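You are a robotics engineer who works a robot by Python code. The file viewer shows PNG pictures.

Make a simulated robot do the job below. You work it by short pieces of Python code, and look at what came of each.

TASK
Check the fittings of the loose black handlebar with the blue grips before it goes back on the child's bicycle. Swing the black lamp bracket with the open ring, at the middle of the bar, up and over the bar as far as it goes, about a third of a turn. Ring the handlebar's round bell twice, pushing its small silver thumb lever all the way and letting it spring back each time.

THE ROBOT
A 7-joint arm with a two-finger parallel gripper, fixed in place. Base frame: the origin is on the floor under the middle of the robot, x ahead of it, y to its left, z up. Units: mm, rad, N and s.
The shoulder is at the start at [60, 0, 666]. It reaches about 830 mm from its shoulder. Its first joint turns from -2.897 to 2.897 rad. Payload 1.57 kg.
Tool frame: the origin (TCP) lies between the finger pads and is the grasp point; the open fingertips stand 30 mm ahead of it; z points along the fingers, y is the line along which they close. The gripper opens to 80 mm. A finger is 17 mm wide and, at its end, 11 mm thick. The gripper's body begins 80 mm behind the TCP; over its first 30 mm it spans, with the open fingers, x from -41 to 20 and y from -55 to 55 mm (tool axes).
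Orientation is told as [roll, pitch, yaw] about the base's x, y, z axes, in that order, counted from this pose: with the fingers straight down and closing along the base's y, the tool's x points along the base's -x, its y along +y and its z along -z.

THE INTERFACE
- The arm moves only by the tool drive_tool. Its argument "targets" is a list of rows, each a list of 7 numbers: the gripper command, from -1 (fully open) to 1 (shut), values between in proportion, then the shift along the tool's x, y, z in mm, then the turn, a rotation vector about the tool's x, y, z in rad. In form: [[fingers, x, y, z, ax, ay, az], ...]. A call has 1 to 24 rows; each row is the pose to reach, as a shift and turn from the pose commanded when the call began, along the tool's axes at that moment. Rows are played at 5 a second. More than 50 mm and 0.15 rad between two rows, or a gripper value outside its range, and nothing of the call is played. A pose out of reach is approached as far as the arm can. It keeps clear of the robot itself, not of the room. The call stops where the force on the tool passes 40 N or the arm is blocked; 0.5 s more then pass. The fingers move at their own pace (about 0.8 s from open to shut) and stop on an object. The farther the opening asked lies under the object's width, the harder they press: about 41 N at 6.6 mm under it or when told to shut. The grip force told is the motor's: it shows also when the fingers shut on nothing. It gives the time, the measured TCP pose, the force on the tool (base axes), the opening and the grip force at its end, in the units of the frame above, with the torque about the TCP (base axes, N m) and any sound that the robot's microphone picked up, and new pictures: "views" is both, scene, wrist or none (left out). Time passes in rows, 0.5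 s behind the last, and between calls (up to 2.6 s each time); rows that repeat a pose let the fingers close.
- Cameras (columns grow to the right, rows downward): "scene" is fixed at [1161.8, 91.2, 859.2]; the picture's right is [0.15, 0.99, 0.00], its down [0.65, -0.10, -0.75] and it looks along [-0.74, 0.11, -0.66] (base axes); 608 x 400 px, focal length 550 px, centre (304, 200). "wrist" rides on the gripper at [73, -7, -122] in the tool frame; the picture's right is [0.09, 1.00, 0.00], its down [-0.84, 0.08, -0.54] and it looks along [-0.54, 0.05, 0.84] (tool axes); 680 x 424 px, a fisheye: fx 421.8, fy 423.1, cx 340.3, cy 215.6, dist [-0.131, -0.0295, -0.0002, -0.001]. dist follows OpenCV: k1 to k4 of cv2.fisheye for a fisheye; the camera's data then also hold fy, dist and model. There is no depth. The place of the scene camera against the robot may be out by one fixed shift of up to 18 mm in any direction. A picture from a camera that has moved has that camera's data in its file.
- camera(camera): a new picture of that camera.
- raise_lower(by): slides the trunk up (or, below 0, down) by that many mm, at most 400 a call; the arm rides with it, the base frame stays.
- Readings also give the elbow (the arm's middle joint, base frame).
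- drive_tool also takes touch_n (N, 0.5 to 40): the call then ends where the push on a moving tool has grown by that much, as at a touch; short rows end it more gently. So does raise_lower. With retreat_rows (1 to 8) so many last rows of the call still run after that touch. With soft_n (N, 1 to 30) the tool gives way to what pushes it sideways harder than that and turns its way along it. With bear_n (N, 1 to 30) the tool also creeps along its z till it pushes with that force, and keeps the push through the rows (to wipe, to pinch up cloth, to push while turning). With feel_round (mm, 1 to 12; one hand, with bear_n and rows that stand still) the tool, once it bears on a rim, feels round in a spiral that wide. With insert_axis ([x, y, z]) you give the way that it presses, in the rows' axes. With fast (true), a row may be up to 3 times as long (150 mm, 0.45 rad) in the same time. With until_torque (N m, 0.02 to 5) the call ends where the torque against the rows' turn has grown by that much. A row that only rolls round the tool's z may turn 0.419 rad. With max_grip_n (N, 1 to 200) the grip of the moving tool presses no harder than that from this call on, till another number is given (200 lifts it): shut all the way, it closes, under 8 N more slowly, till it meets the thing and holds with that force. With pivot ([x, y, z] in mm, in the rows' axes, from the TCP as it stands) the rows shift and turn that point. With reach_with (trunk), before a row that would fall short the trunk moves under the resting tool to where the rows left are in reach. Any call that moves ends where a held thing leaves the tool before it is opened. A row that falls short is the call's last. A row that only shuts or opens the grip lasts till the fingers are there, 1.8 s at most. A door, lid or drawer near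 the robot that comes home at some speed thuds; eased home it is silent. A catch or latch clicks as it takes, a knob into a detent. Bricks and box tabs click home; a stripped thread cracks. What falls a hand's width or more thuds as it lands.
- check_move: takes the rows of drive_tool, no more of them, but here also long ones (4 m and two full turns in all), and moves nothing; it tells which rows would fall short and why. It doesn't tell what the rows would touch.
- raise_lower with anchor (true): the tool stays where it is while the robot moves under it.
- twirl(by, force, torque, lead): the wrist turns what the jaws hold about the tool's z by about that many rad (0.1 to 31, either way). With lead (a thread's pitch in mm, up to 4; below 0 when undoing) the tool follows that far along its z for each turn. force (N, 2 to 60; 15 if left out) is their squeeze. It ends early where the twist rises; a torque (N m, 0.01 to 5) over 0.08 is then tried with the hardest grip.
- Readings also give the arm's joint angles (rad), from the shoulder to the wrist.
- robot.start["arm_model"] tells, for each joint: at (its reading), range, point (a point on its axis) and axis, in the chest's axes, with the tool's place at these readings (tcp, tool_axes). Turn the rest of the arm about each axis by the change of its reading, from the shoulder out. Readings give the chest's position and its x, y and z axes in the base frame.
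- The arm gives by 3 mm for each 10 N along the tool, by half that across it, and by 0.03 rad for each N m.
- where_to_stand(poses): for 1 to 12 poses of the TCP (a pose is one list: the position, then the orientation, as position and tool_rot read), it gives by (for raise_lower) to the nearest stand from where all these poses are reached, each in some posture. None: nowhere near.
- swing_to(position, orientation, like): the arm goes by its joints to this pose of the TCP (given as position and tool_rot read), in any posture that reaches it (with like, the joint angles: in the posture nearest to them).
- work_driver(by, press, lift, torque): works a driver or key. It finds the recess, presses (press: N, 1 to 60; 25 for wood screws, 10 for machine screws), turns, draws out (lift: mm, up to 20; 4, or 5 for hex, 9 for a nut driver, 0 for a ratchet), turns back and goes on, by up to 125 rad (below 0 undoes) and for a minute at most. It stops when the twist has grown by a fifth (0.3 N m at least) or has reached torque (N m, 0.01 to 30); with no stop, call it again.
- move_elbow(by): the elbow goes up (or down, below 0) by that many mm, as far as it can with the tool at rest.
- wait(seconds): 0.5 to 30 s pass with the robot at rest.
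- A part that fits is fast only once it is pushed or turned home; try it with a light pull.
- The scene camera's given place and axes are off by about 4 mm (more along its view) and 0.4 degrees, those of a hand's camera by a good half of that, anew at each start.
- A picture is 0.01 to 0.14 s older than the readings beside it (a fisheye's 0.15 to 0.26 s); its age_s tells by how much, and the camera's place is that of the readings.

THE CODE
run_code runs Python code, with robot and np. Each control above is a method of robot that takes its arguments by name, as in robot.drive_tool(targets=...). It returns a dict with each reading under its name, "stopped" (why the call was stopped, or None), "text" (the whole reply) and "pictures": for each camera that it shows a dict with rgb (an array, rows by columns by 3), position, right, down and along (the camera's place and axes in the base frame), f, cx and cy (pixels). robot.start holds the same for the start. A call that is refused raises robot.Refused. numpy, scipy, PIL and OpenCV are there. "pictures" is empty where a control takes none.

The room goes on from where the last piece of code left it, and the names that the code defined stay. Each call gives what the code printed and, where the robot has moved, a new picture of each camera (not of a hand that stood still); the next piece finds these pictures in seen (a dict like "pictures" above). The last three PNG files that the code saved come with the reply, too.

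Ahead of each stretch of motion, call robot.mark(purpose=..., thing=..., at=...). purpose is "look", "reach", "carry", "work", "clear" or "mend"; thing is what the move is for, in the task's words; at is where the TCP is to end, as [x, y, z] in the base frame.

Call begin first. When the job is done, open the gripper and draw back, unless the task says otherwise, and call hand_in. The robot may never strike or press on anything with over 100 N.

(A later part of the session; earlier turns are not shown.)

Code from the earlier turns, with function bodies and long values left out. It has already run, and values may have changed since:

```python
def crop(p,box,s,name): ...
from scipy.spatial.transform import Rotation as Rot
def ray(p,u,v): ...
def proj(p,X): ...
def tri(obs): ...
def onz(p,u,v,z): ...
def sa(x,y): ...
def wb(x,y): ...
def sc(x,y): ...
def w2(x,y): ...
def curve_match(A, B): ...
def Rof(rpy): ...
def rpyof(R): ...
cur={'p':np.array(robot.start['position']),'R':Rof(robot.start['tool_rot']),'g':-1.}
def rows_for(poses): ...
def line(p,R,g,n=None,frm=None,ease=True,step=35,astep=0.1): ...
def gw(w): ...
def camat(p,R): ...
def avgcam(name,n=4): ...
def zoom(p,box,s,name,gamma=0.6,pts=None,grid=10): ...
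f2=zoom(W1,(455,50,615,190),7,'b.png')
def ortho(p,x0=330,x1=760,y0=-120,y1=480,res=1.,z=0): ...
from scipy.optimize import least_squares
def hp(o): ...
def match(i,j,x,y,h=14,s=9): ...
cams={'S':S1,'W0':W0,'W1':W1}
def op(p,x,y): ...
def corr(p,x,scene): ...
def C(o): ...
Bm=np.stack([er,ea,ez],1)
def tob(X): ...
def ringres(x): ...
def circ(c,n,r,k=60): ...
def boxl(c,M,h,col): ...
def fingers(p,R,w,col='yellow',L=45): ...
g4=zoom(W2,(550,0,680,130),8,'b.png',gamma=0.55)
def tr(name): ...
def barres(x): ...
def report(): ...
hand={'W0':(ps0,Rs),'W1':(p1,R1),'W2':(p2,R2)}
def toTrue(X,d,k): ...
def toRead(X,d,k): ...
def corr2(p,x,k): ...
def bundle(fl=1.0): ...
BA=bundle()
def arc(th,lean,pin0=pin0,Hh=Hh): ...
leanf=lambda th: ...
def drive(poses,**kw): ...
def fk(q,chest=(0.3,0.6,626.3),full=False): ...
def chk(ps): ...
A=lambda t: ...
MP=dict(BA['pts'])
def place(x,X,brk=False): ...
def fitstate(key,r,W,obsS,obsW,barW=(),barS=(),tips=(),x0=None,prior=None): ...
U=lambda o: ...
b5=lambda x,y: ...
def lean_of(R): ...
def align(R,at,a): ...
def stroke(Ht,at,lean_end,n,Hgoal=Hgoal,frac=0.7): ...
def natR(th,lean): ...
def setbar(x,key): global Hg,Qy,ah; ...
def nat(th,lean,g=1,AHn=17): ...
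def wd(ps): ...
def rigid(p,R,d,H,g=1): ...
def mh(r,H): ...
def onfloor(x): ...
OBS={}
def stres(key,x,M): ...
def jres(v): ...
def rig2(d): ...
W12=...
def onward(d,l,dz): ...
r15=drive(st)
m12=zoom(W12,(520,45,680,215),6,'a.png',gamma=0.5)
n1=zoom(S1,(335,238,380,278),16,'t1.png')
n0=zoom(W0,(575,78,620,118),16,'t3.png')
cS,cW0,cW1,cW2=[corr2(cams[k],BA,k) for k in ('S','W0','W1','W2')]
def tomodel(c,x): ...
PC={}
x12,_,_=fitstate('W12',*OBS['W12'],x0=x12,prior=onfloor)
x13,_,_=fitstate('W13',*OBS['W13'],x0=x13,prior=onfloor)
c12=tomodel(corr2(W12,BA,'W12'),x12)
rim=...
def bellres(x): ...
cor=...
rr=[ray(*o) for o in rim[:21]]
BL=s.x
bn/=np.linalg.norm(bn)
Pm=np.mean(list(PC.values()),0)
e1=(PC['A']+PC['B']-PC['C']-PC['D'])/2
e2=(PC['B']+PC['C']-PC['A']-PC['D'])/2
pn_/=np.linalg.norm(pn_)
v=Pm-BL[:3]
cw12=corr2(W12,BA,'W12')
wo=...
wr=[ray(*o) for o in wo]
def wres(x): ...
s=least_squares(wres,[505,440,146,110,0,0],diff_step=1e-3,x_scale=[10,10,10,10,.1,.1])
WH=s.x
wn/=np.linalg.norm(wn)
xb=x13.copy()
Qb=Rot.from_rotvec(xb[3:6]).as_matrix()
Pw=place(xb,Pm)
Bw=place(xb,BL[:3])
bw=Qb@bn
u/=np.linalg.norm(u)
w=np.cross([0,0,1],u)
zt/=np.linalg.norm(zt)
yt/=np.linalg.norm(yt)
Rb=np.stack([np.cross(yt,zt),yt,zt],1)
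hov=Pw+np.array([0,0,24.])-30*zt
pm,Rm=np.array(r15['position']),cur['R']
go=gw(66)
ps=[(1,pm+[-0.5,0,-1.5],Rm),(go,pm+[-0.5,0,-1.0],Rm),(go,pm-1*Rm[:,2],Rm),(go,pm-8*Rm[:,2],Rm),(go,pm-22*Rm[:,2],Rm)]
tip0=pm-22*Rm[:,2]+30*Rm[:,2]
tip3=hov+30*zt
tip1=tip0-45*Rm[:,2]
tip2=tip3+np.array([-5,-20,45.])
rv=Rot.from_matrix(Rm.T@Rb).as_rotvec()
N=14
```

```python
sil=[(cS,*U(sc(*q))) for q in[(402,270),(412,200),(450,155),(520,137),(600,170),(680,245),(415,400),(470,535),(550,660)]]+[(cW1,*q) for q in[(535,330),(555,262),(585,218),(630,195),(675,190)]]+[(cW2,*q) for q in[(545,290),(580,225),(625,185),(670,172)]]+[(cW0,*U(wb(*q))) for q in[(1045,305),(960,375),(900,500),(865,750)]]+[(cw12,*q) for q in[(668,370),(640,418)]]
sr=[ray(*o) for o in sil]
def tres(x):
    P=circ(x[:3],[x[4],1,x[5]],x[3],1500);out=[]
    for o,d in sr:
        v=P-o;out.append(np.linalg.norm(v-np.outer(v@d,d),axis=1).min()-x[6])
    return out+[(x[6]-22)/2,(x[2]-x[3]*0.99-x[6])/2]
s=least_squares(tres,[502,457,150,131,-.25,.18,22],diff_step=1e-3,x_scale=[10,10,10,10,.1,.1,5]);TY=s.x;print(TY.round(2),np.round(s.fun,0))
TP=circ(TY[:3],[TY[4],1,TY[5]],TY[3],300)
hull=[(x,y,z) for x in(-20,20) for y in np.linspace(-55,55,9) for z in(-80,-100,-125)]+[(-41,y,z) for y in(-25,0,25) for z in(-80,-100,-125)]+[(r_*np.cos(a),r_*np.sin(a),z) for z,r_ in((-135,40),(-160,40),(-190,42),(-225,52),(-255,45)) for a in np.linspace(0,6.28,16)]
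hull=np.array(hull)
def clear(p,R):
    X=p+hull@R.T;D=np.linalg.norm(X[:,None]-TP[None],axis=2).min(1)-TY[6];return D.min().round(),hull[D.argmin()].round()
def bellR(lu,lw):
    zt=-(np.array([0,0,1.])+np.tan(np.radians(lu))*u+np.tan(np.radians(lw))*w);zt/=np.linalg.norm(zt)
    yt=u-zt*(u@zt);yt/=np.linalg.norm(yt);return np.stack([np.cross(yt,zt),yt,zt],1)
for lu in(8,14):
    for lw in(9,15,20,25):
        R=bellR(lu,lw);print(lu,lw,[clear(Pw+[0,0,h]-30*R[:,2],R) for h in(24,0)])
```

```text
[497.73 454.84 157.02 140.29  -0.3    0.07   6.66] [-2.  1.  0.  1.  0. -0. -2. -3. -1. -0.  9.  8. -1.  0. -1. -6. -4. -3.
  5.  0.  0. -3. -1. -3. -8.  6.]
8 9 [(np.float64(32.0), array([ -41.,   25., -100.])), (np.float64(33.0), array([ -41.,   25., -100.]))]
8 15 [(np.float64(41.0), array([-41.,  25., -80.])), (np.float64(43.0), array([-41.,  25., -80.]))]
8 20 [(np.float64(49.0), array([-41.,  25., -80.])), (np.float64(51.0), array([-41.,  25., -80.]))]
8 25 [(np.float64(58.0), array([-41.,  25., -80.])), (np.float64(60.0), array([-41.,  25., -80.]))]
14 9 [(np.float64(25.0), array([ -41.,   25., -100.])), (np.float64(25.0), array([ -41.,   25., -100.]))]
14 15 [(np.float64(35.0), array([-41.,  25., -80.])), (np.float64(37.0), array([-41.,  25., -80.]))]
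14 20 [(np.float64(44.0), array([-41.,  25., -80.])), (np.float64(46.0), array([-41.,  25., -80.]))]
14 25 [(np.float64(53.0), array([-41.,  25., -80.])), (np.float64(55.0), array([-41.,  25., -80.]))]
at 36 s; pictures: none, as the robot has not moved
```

```python
Rb=bellR(11,20);zt=Rb[:,2]
pm,Rm=np.array(r15['position']),cur['R'];go=gw(66)
out1=[(1,pm+[-0.5,0,-1.5],Rm),(go,pm+[-0.5,0,-1.0],Rm),(go,pm-1*Rm[:,2],Rm),(go,pm-8*Rm[:,2],Rm),(go,pm-22*Rm[:,2],Rm)]
tip0=pm-22*Rm[:,2]+30*Rm[:,2];tip3=Pw+np.array([0,0,20.])+2*u;tip1=tip0-45*Rm[:,2];tip2=tip3+np.array([-12,-20,45.]);rv=Rot.from_matrix(Rm.T@Rb).as_rotvec();N=12
ps=list(out1)
for i in range(1,N+1):
    s_=i/N;e=0.5*s_+0.5*(3*s_*s_-2*s_**3);b=s_*(1.3-0.3*s_)
    tp=(1-b)**3*tip0+3*b*(1-b)**2*tip1+3*b*b*(1-b)*tip2+b**3*tip3;R=Rm@Rot.from_rotvec(rv*e).as_matrix()
    ps.append((float(np.interp(i,[1,7],[go,1])),tp-30*R[:,2],R))
t=chk(ps+[(1,ps[-1][1]-[0,0,40],Rb)]);print(t,np.linalg.norm(rv))
if t=='every row is in reach':
    robot.mark(purpose='reach',thing="bell's silver thumb lever",at=ps[-1][1].round(1).tolist())
    r16=drive(ps)
    W16=avgcam('wrist');S16=avgcam('scene')
    h16=zoom(W16,(200,40,440,220),5,'a.png',gamma=0.55);zoom(S16,(170,210,430,360),5,'b.png');k16=zoom(S16,(310,220,410,325),10,'c.png')
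```

```text
every row is in reach 1.0935519945574688
time: 40.7
position: [382.4, 329.9, 72.1]
tool_rot: [-0.19, -0.348, 1.0]
force: [0.1, -0.1, -0.1]
moment: [0.0, 0.0, 0.0]
gripper_width: 0.0
gripper_force: 7.1
joint angles: [-0.133, 0.262, -0.949, 1.311, -0.009, -1.136, 0.134]
elbow: [152.2, 37.1, 339.6]
joints allow a turn about the tool's z of: [2.967, -4.363]
trunk travel left (down, up): [-1.0, 989.0]
chest position: [0.2, 0.4, 625.8]
chest axes: [[1.0, 0.0, 0.0], [0.0, 1.0, 0.0], [0.0, 0.0, 1.0]]
cmd [381.5 330.1  74.8] [-0.181 -0.349  0.999]
at 41 s; pictures: scene, wrist, a.png, b.png, c.png
```

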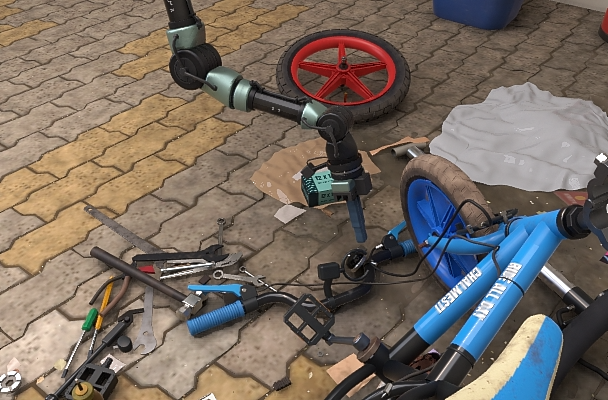

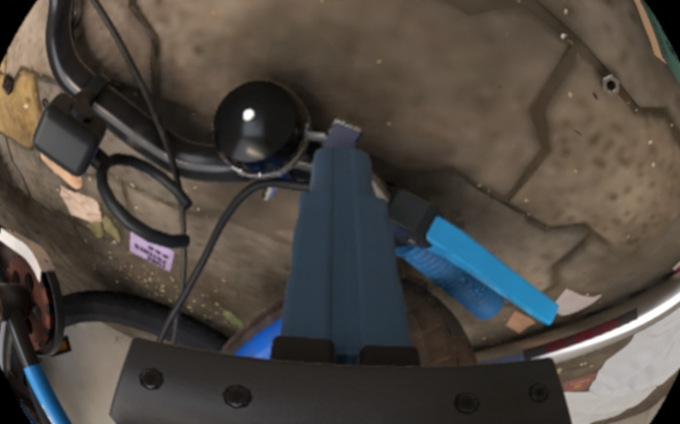

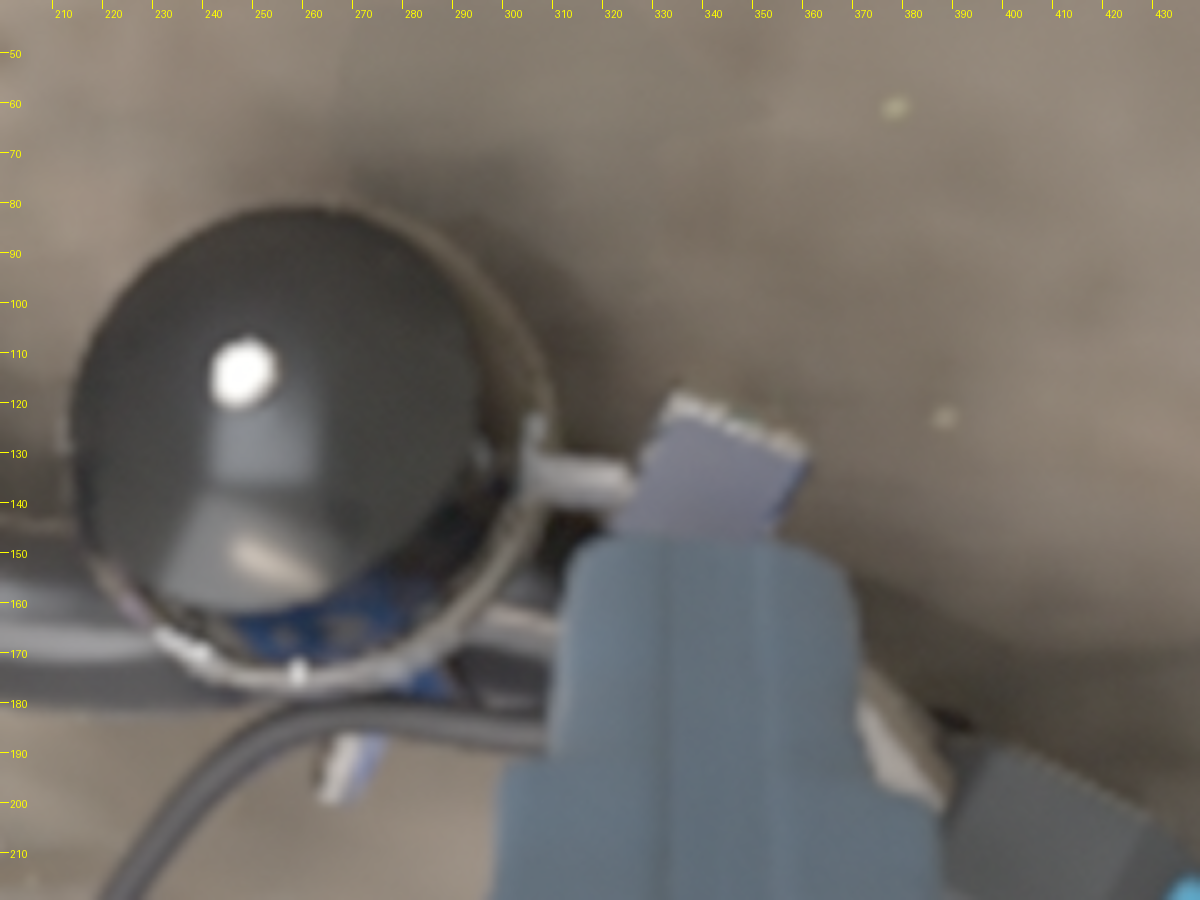

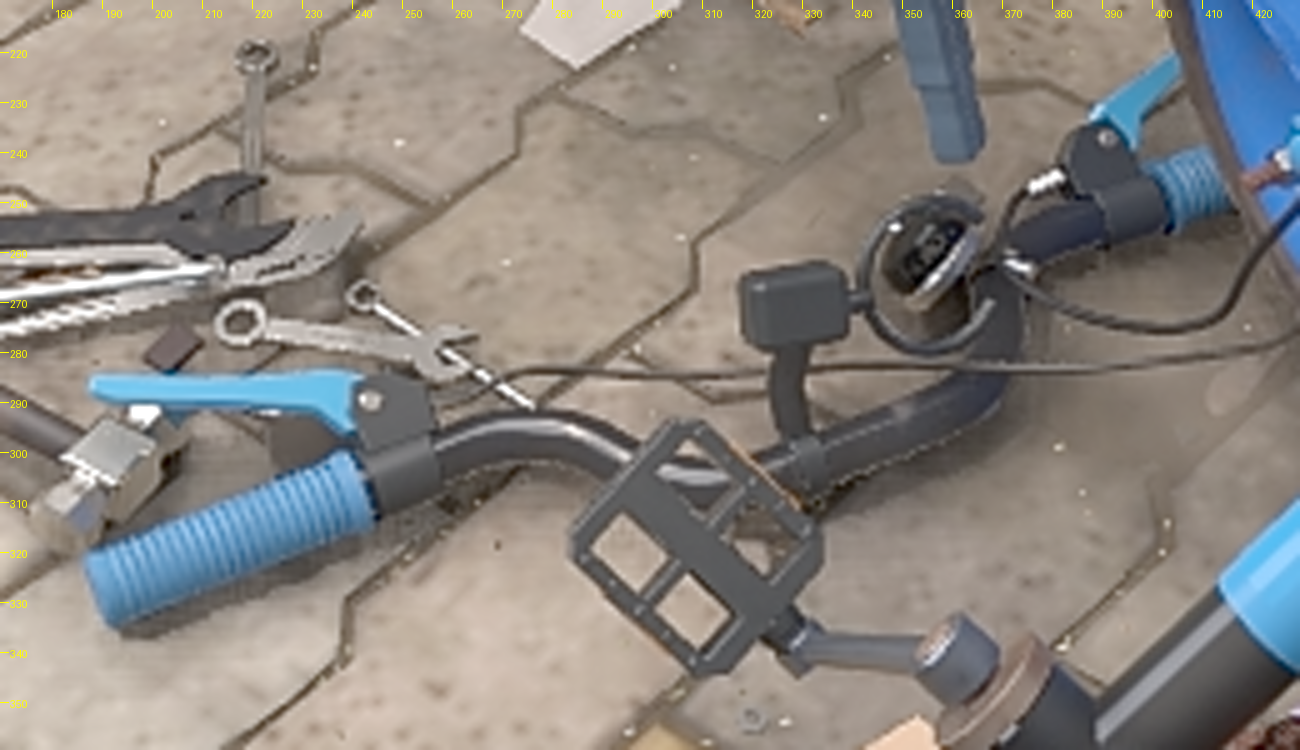

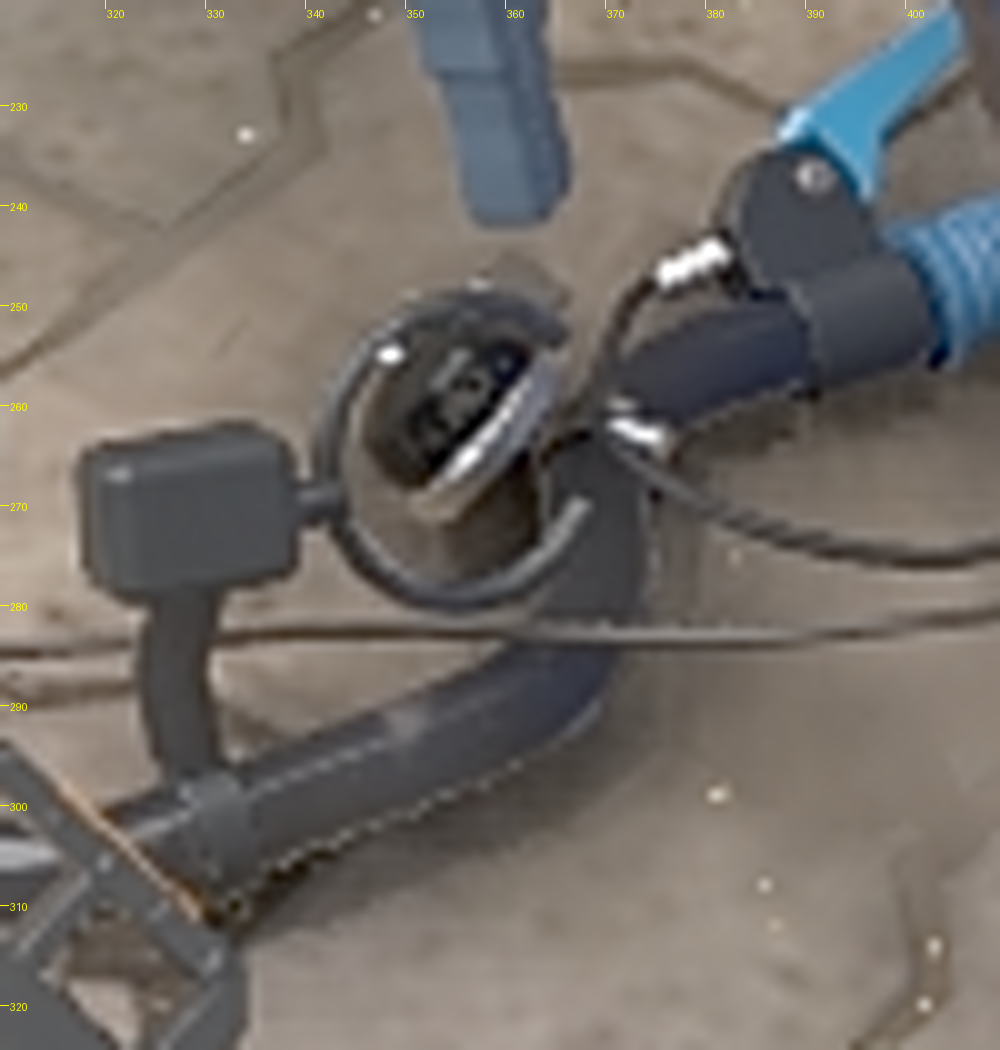

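```python
for k in PC:MP['p'+k]=PC[k]
OBS['W16']=(r16,W16,{'pivL':b5(370,400),'pivR':U(k16(815,177)),'gripL':b5(101,592),'belltop':U(k16(391,354)),'tip1':U(k16(582,501)),'tip2':U(k16(567,342)),'link':U(k16(312,503)),'clamp':U(k16(221,831)),'pA':U(k16(508,256)),'pB':U(k16(570,288))},
  {'belltop':U(h16(244,373)),'pD':U(h16(674,410)),'pA':U(h16(806,460)),'screw':U(h16(335,795)),'tip1':(188,206),'tip2':(187,240)},[],[U(k16(330,782)),U(k16(450,733))],[((0,0,29),U(k16(518,205)))])
x16,_,_=fitstate('W16',*OBS['W16'],x0=np.r_[xb[:7],np.zeros(6)],prior=onfloor)
cw16=corr2(W16,BA,'W16');p16,R16=hand['W16']
T=lambda X:R16.T@(toRead(place(x16,X),BA,'W16')-p16)
print('pad in tool',T(Pm).round(1),'bell',T(BL[:3]).round(1),'world',place(x16,Pm))
def levermodel(x,a,col):
    f=lambda q:place(x,BL[:3]+Rot.from_rotvec(bn*np.radians(a)).apply(q-BL[:3]))
    return [(np.array([f(PC[k]) for k in 'ABCDA']),col)]
m=levermodel(x16,0,'lime')+levermodel(x16,15,'yellow')+levermodel(x16,30,'red')+[(place(x16,circ(BL[:3],bn,BL[3])),'cyan')]
m+=[(np.array([toTrue(p16+R16@q,BA,'W16') for q in[(7.5,-8,30),(7.5,8,30),(-7.5,8,30),(-7.5,-8,30),(7.5,-8,30)]]),'white')]
zoom(cw16,(200,40,440,220),5,'a.png',gamma=0.55,pts=m);zoom({**cS,'rgb':S16['rgb']},(335,225,390,280),16,'b.png',pts=m)
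```

```text
W16 shift(r,a,z) [-5.2 -1.2 -3.5] rot deg (r,a,z) [ 0.   2.5 -4.9] hinge 122.9 +- 0.8 hand err [ 0.16   0.153  0.291 -0.004  0.013  0.002]
 res [ 0.1  0.1  0.2 -0.3  0.1  0.3  0.1  1.5 -0.5  0.  -1.   0.3  0.2  0.6
  0.8  0.9 -0.3 -0.7  0.6 -0.9 -3.6 -1.3  1.2  0.2 -0.2 -0.1 -0.7  0.4
  0.5  0.7 -0.9  0.   0.1 -1.7  1.1 -0.6  0.1  0.7  1.   0.8  0.9 -0.2
  0.  -0.4]
 hinge as read [517.6 242.8  21.6] in tool [  17.5 -149.    76.9] [-0.628  0.774  0.087]
pad in tool [ 4.3 -0.8 46.1] bell [  3.5 -38.   55.4] world [393.3171645  333.69546713  27.18140227]
at 41 s; pictures: a.png, b.png
```

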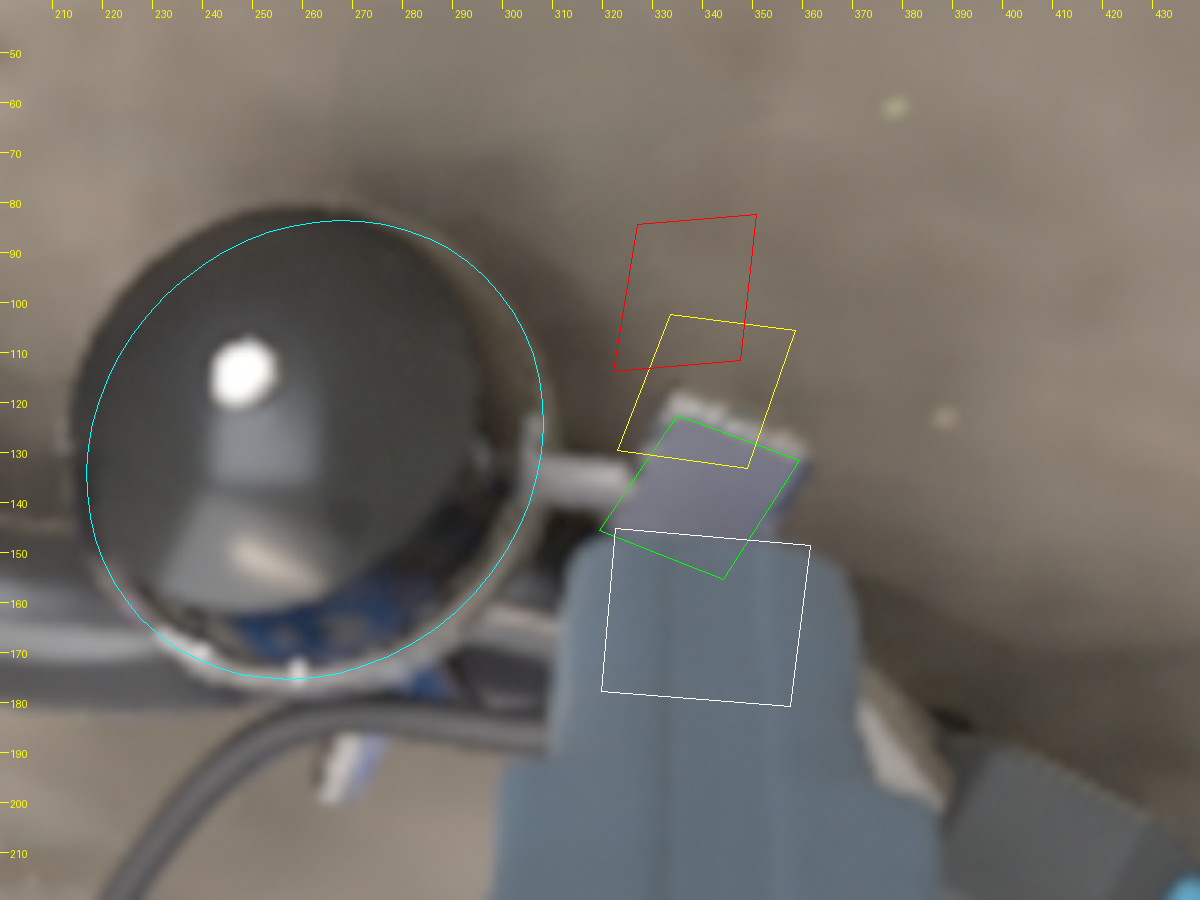

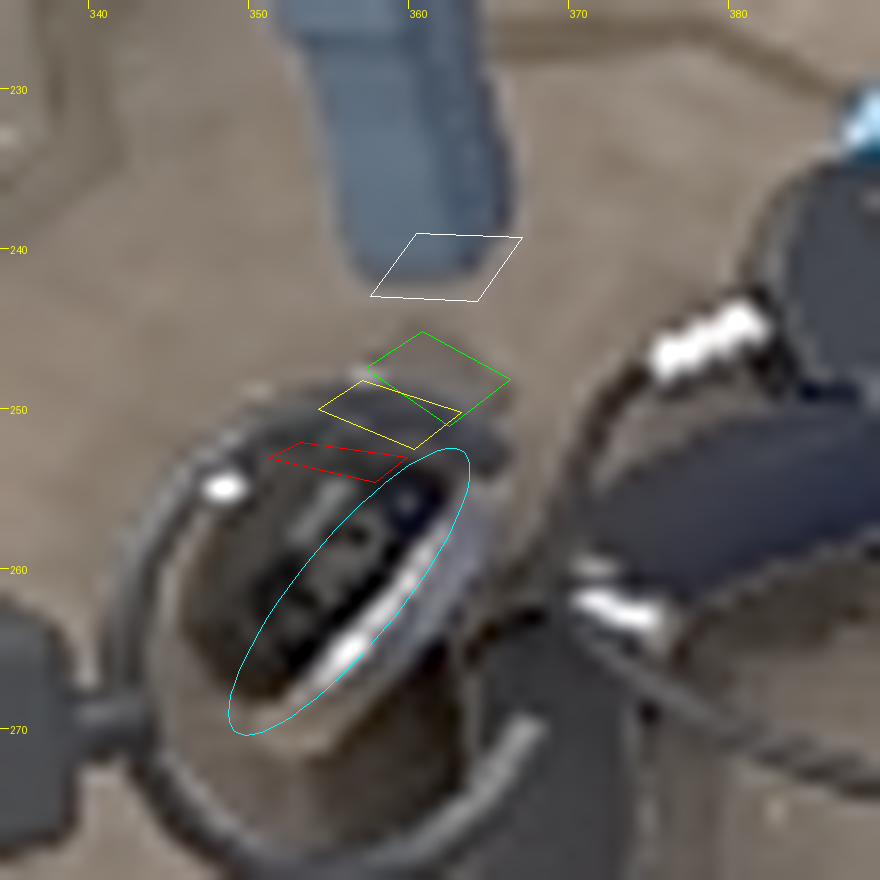

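```python
Rb=cur['R'].copy();phov=cur['p'].copy()
Wc=lambda X:phov+Rb@T(X)
Pc_,Bc_=Wc(Pm),Wc(BL[:3]);bc_=Wc(BL[:3]+bn)-Bc_;ct=np.array([5.5,0,29.5])
def press(a):
    q=Bc_+Rot.from_rotvec(bc_*np.radians(a)).apply(Pc_-Bc_)
    q=q+u*(38.7-(q-Bc_)@u)
    return (1,q-Rb@ct,Rb)
for a in(0,15,30,35,40):print(a,press(a)[1].round(1),(press(a)[1]+Rb@ct-(Pc_-place(x16,Pm))).round(1))
above=lambda h:(1,press(0)[1]+[0,0,h],Rb)
ps=[(1,0.6*phov+0.4*above(3)[1],Rb),(1,0.25*phov+0.75*above(3)[1],Rb),above(3),press(0),press(4),press(8),press(12),press(15)]
t=chk(ps+[press(35)]);print(t)
if t=='every row is in reach':
    robot.mark(purpose='work',thing="bell's silver thumb lever",at=press(30)[1].round(1).tolist())
    r17=drive(ps,touch_n=6)
    W17=avgcam('wrist');S17=avgcam('scene')
    hand['W17']=(np.array(r17['position']),Rof(r17['tool_rot']));BA['W17']=BA['W16']
    h17=zoom(corr2(W17,BA,'W17'),(200,40,440,220),5,'a.png',gamma=0.55,pts=m[:4]);zoom(S17,(170,210,430,360),5,'b.png');k17=zoom(S17,(310,220,410,325),10,'c.png')
```

```text
0 [387.9 333.9  60. ] [392.9 334.   27.2]
15 [384.9 329.3  51.8] [389.9 329.3  18.9]
30 [382.1 325.   44. ] [387.1 325.   11.2]
35 [381.3 323.7  41.6] [386.3 323.7   8.8]
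40 [380.5 322.4  39.4] [385.5 322.5   6.5]
every row is in reach
time: 42.7
position: [386.1, 328.7, 50.9]
tool_rot: [-0.188, -0.349, 1.001]
force: [-0.9, -0.1, 0.7]
moment: [0.03, 0.02, -0.02]
gripper_width: 0.0
gripper_force: 7.4
joint angles: [-0.166, 0.291, -0.944, 1.203, 0.005, -1.052, 0.159]
elbow: [156.0, 38.8, 345.6]
joints allow a turn about the tool's z of: [2.967, -4.363]
trunk travel left (down, up): [-1.0, 989.0]
chest position: [0.2, 0.4, 625.8]
chest axes: [[1.0, 0.0, 0.0], [0.0, 1.0, 0.0], [0.0, 0.0, 1.0]]
cmd [384.9 329.3  51.8] [-0.181 -0.349  0.999]
at 43 s; pictures: scene, wrist, a.png, b.png, c.png
```

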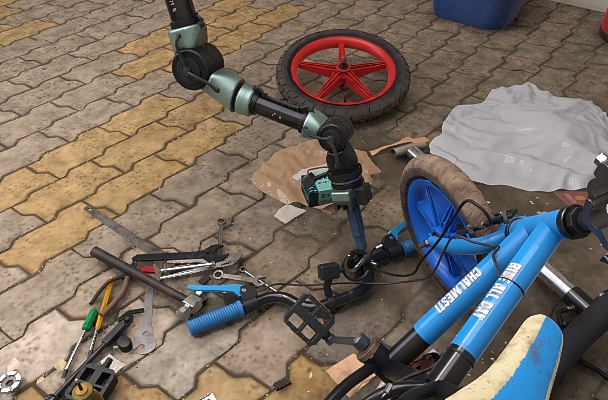

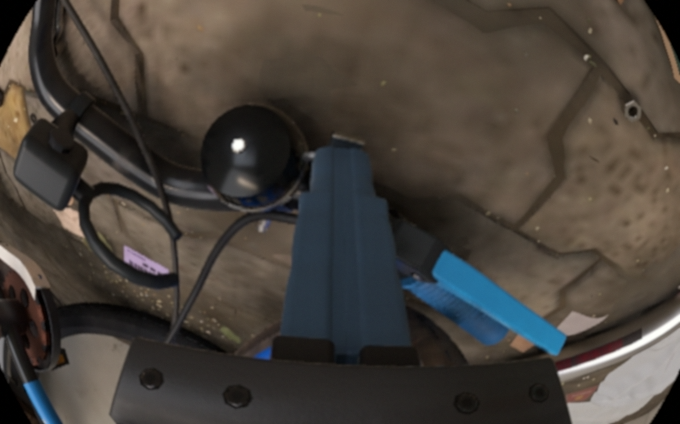

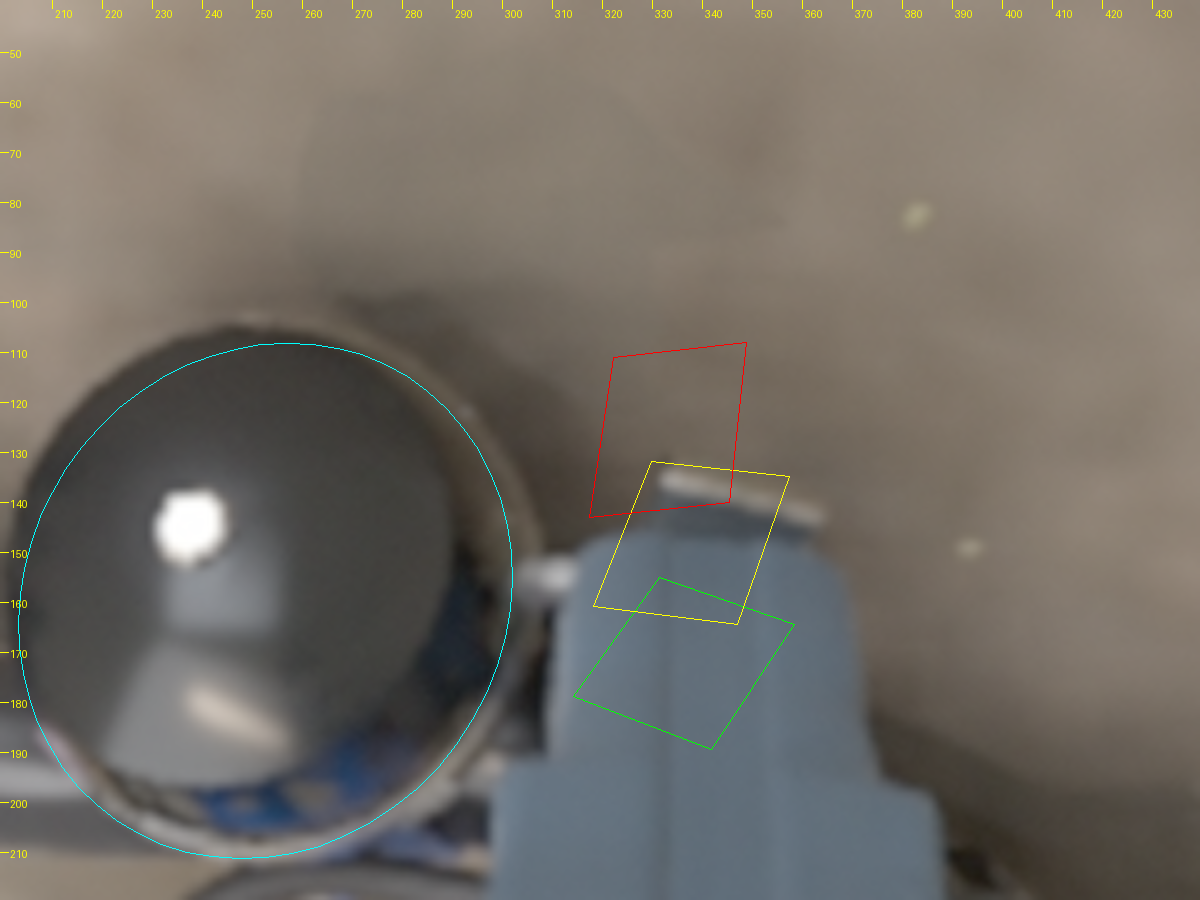

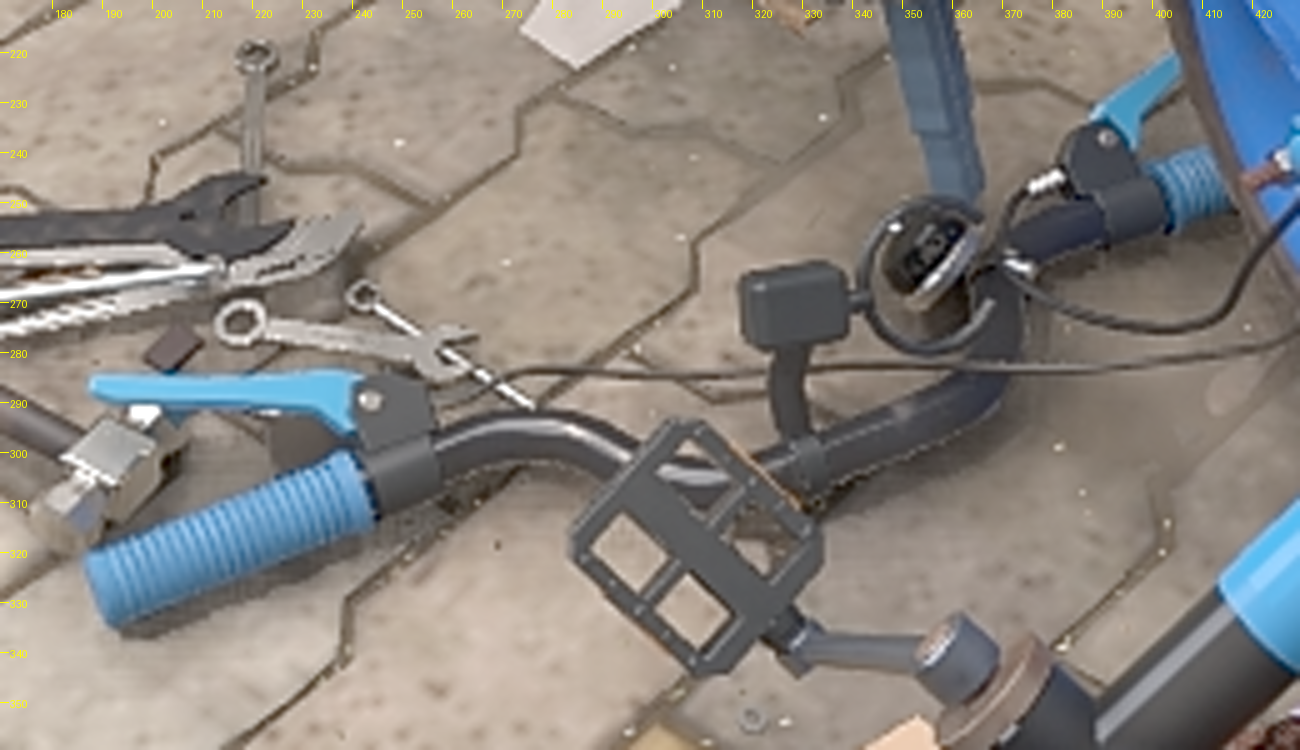

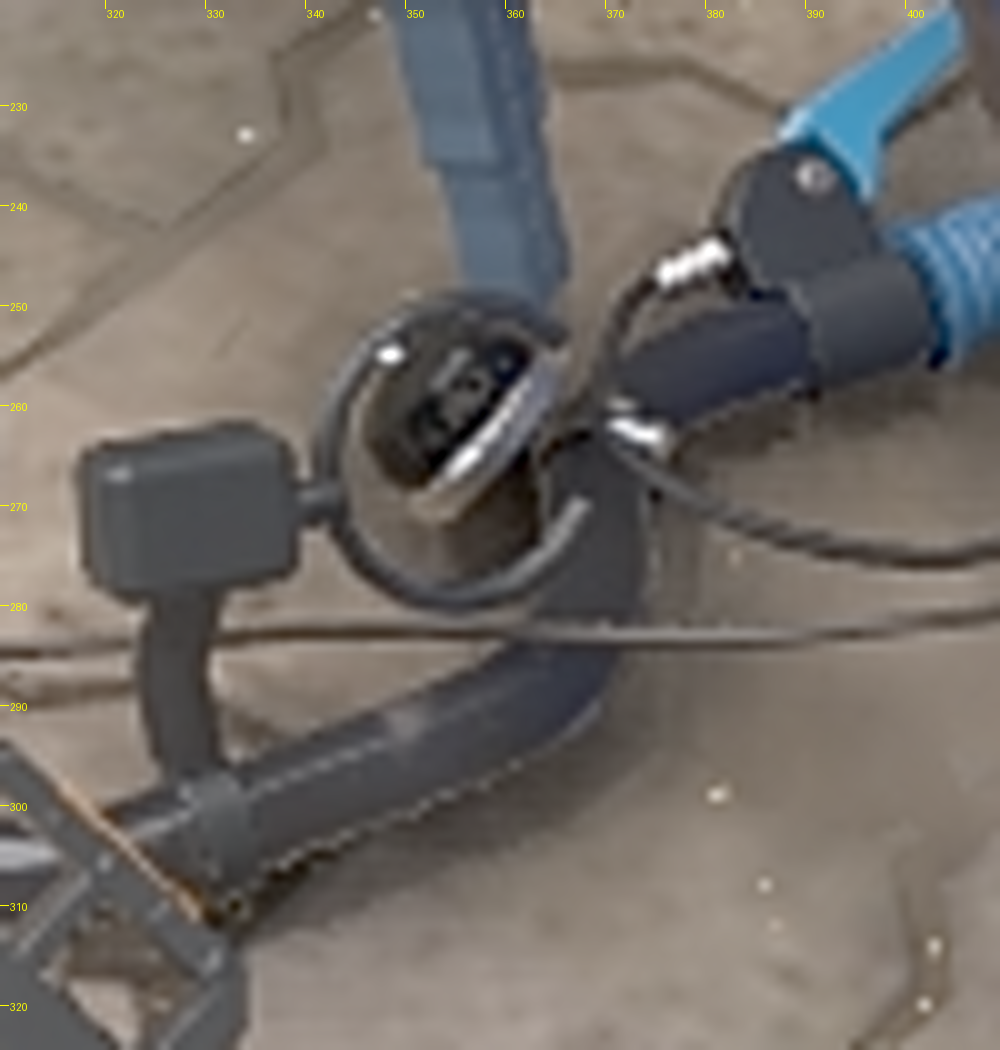

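```python
def look(key,r):
    W=avgcam('wrist');S=avgcam('scene')
    hand[key]=(np.array(r['position']),Rof(r['tool_rot']));BA[key]=BA['W16']
    h=zoom(corr2(W,BA,key),(180,80,420,260),5,'a.png',gamma=0.55,pts=m[:4]);zoom(S,(170,210,430,360),5,'b.png');zoom(S,(310,220,410,325),10,'c.png')
    return W,S,h
r18=drive([press(a) for a in(18,21,24,27,30,33,36,39,42)],touch_n=3.5)
W18,S18,h18=look('W18',r18)
```

```text
time: 45.2
position: [380.9, 320.5, 39.4]
tool_rot: [-0.188, -0.349, 1.001]
force: [0.8, -1.3, 0.8]
moment: [-0.03, -0.04, -0.03]
gripper_width: 0.0
gripper_force: 7.3
joint angles: [-0.152, 0.269, -0.944, 1.185, -0.012, -1.019, 0.152]
elbow: [152.1, 38.9, 341.9]
joints allow a turn about the tool's z of: [2.967, -4.363]
trunk travel left (down, up): [-1.0, 989.0]
chest position: [0.2, 0.4, 625.8]
chest axes: [[1.0, 0.0, 0.0001], [0.0, 1.0, 0.0001], [-0.0001, -0.0001, 1.0]]
heard: thud
stopped in row 9: the force on the tool changed by as much as was asked; the commanded pose now lies on the row's line, as far along as the tool got
cmd [380.9 320.5  39.4] [-0.188 -0.349  1.001]
at 45 s; pictures: scene, wrist, a.png, b.png, c.png
```

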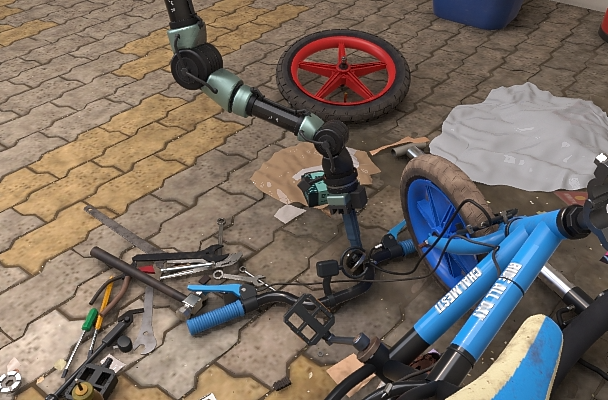

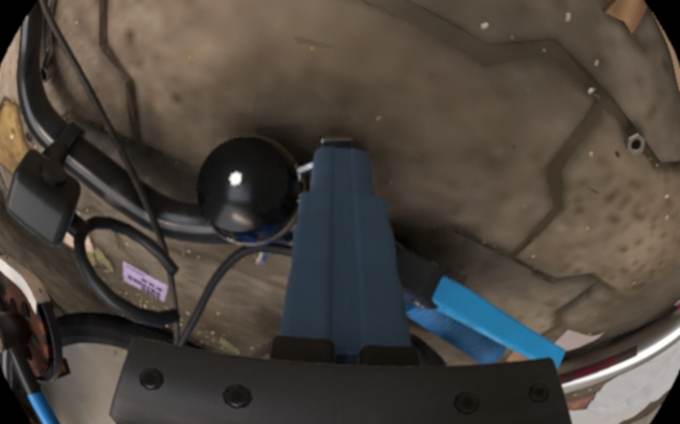

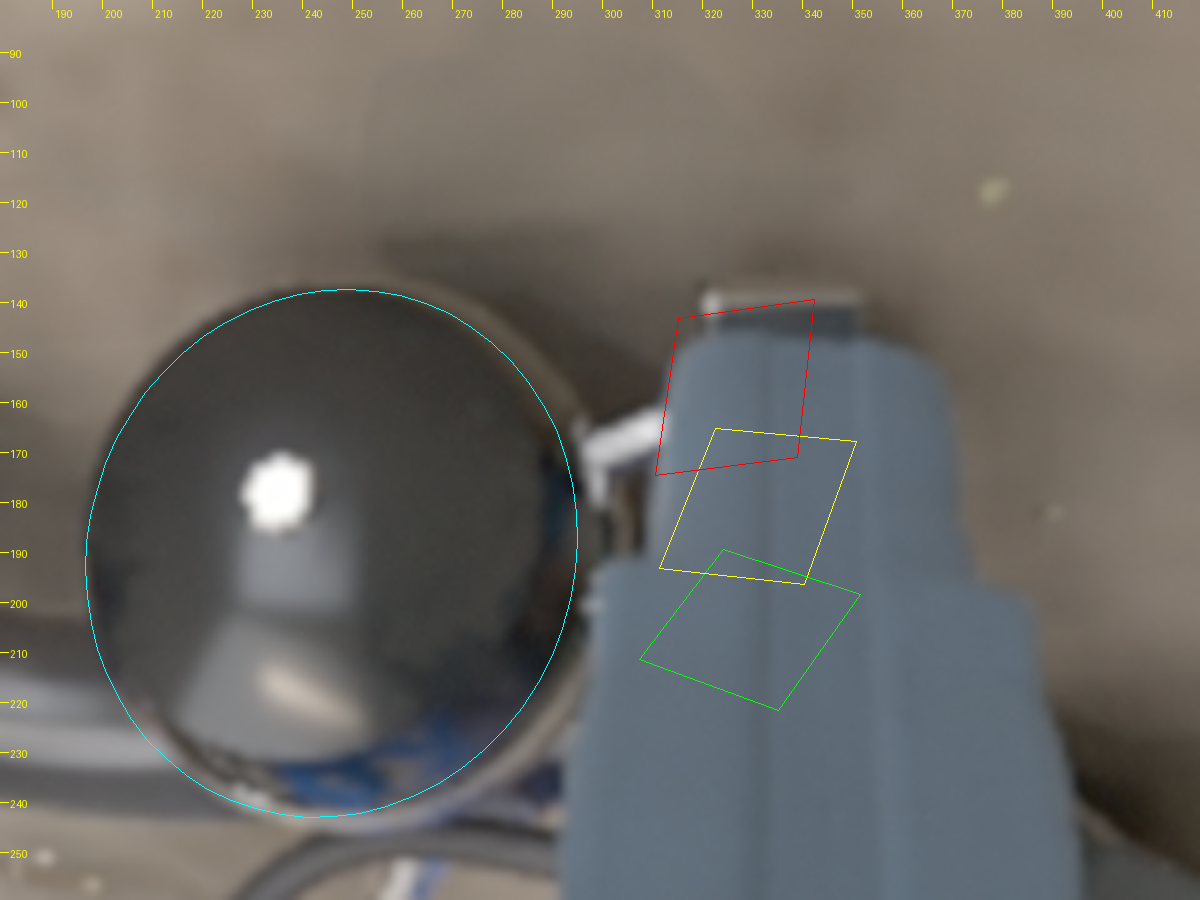

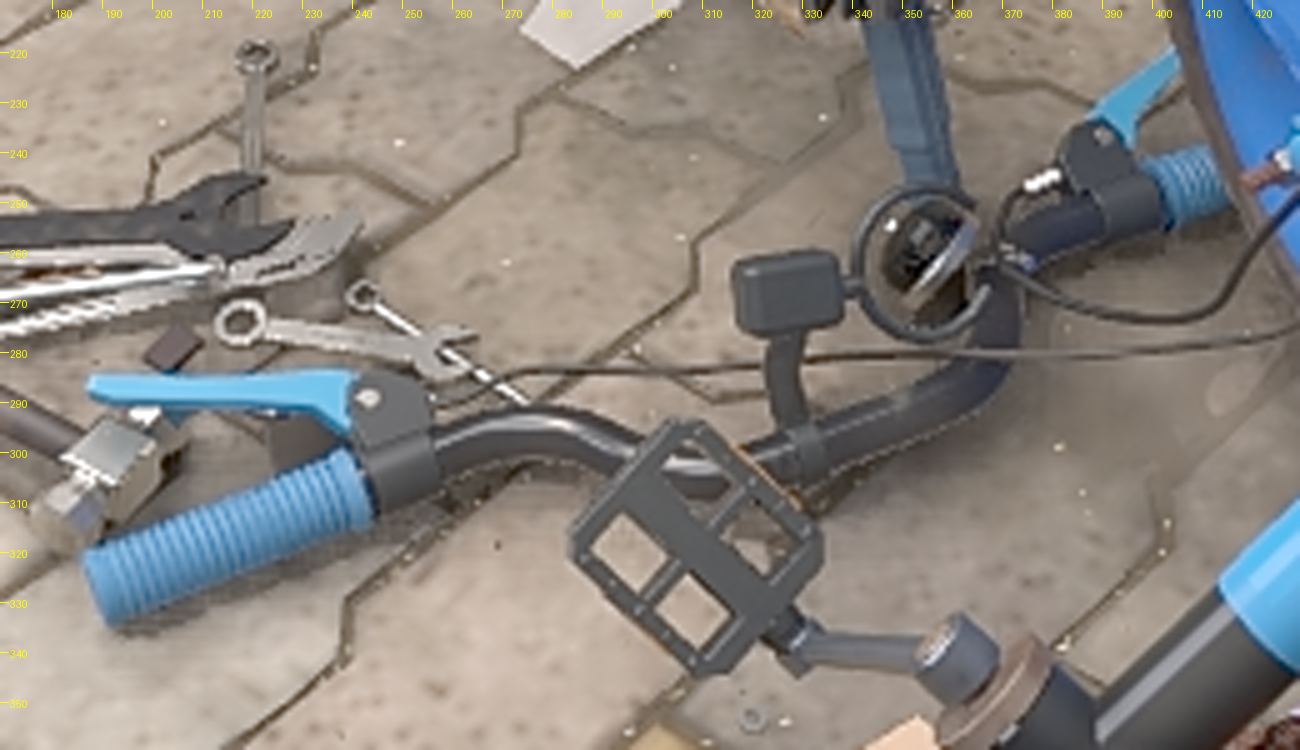

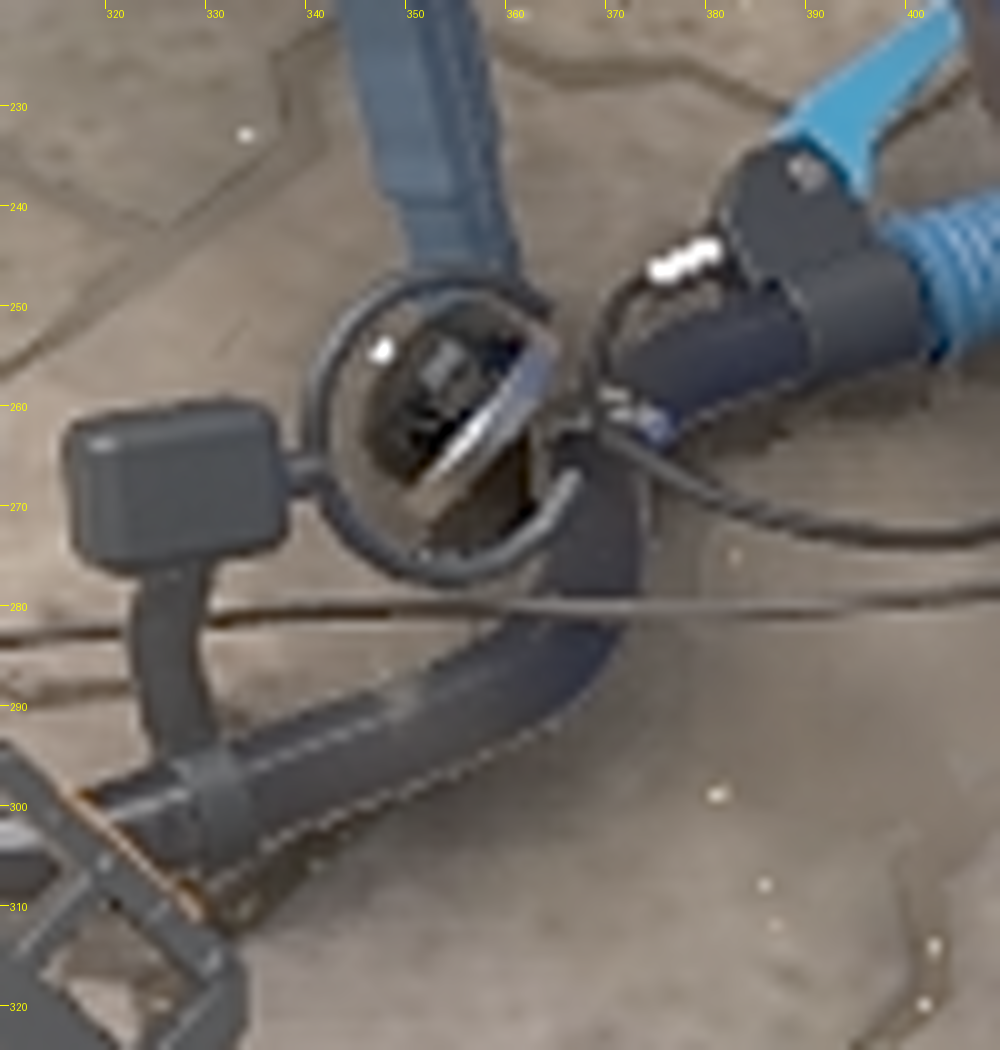

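```python
k18=lambda x,y:(S18,310+x/10-.5,220+y/10-.5)
zoom(W18,(0,100,300,350),4,'a.png',gamma=0.55);zoom(W16,(0,50,300,300),4,'b.png',gamma=0.55)
OBS['W18']=(r18,W18,{'pivL':b5(368,397),'pivR':U(k18(806,172)),'gripL':b5(100,591),'belltop':U(k18(382,350)),'tip1':U(k18(574,471)),'tip2':U(k18(550,318)),'link':U(k18(300,476)),'clamp':U(k18(212,803))},
  {'belltop':U(h18(278,492)),'tip1':(175,272),'tip2':(177,320)},[],[U(k18(330,752)),U(k18(450,704))],[])
x18,_,_=fitstate('W18',*OBS['W18'],x0=x16,prior=lambda x:np.r_[onfloor(x),(x[7:10]-x16[7:10])/0.8,(x[10:]-x16[10:])/0.002])
k17=lambda x,y:(S17,310+x/10-.5,220+y/10-.5)
OBS['W17']=(r17,W17,{k:v for k,v in OBS['W16'][2].items() if k[0:2] not in('pA','pB')},{'belltop':U(h17(190,525)),'tip1':(179,238),'tip2':(177,281)},[],[],[])
x17,_,_=fitstate('W17',*OBS['W17'],x0=x16,prior=lambda x:np.r_[(x[:3]-x16[:3])/0.05,(x[3:7]-x16[3:7])/0.001,(x[7:10]-x16[7:10])/1.5,(x[10:]-x16[10:])/0.002])
def levang(key,W,x,pts):
    c=tomodel(corr2(W,BA,key),x);out=[]
    e0=Pm-BL[:3];e0-=bn*(e0@bn);e0/=np.linalg.norm(e0);e1_=np.cross(bn,e0)
    for n,o in pts.items():
        hgt={'D':(PC['D']-BL[:3])@bn,'A':(PC['A']-BL[:3])@bn,'root':-2.}[n]
        oo,dd=ray(c,*U(o));X=oo+dd*((BL[:3]+hgt*bn-oo)@bn)/(dd@bn)-BL[:3]
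        out.append((n,round(float(np.degrees(np.arctan2(X@e1_,X@e0))),1),round(float(np.hypot(X@e1_,X@e0)),1)))
    return out
print(levang('W16',W16,x16,{'D':h16(674,410),'A':h16(806,460),'root':h16(535,474)}))
print(levang('W17',W17,x17,{'D':h17(665,487),'A':h17(822,524),'root':h17(520,577)}))
print(levang('W18',W18,x18,{'D':h18(710,310),'A':h18(860,305),'root':h18(590,450)}))
for a in(24,28,32):print(a,[place(x18,BL[:3]+Rot.from_rotvec(bn*np.radians(a)).apply(PC[k]-BL[:3]))[2].round(1) for k in 'ABCD'])
print('bell low',place(x18,circ(BL[:3]-4*bn,bn,24))[:,2].min(),place(x16,circ(BL[:3]-4*bn,bn,24))[:,2].min())
p18,R18=hand['W18'];print('tip',[toTrue(p18+R18@q,BA,'W18').round(1) for q in[(7.5,-6,29.5),(7.5,6,29.5),(-7.5,-6,29.5)]])
```

```text
W18 shift(r,a,z) [-7.6 -0.5  1.1] rot deg (r,a,z) [-0.1 -1.8 -5. ] hinge 121.9 +- 1.0 hand err [ 0.542 -0.592 -0.047 -0.005  0.013  0.001]
 res [ 0.5 -0.5 -0.  -0.4  0.1  0.2  0.2  0.8 -0.4 -0.6 -0.8 -0.3  0.7 -0.3
  0.9  1.1  0.6 -2.   0.9 -1.6 -2.3 -0.8 -0.3  0.3  0.3  0.1 -1.  -1.5
  0.1 -0.7 -0.4 -1.1  0.5 -0.9 -0.4 -0.4 -0.2 -0.5]
 hinge as read [514.2 243.7  26.4] in tool [  -2.4 -148.3   43.1] [-0.628  0.773  0.086]
W17 shift(r,a,z) [-5.2 -1.2 -3.5] rot deg (r,a,z) [-0.   2.5 -5. ] hinge 122.9 +- 0.1 hand err [ 0.979 -0.073  0.835 -0.004  0.012  0.002]
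 res [ 0.8 -0.1  0.7 -0.3 -0.   0.3  0.1  1.5 -0.4  0.1 -1.   0.3  0.2  0.6
  0.8  1.  -0.3 -0.7  0.6 -0.9 -3.6 -1.3 -0.4  0.7  0.2 -0.3 -0.4 -0.
 -0.   0.1 -0.  -0.1 -0.1 -0.1  0.   0.5 -0.2  0.4  0.  -0.6 -0.2]
 hinge as read [516.3 243.   20.8] in tool [  12.1 -147.9   56.3] [-0.628  0.773  0.089]
[('D', 9.0, 36.1), ('A', 5.3, 47.4), ('root', 1.5, 22.1)]
[('D', 19.0, 35.9), ('A', 14.5, 47.8), ('root', 12.2, 21.9)]
[('D', 37.4, 35.7), ('A', 32.5, 47.0), ('root', 31.7, 21.8)]
24 [np.float64(7.0), np.float64(11.4), np.float64(16.5), np.float64(12.4)]
28 [np.float64(4.6), np.float64(9.1), np.float64(14.8), np.float64(10.7)]
32 [np.float64(2.4), np.float64(6.8), np.float64(13.2), np.float64(9.0)]
bell low 2.3464417560530886 3.0625358001745067
tip [array([389.3, 314.8,   9.4]), array([379.8, 321.8,   7.3]), array([397. , 326.7,  14.3])]
at 45 s; pictures: a.png, b.png
```

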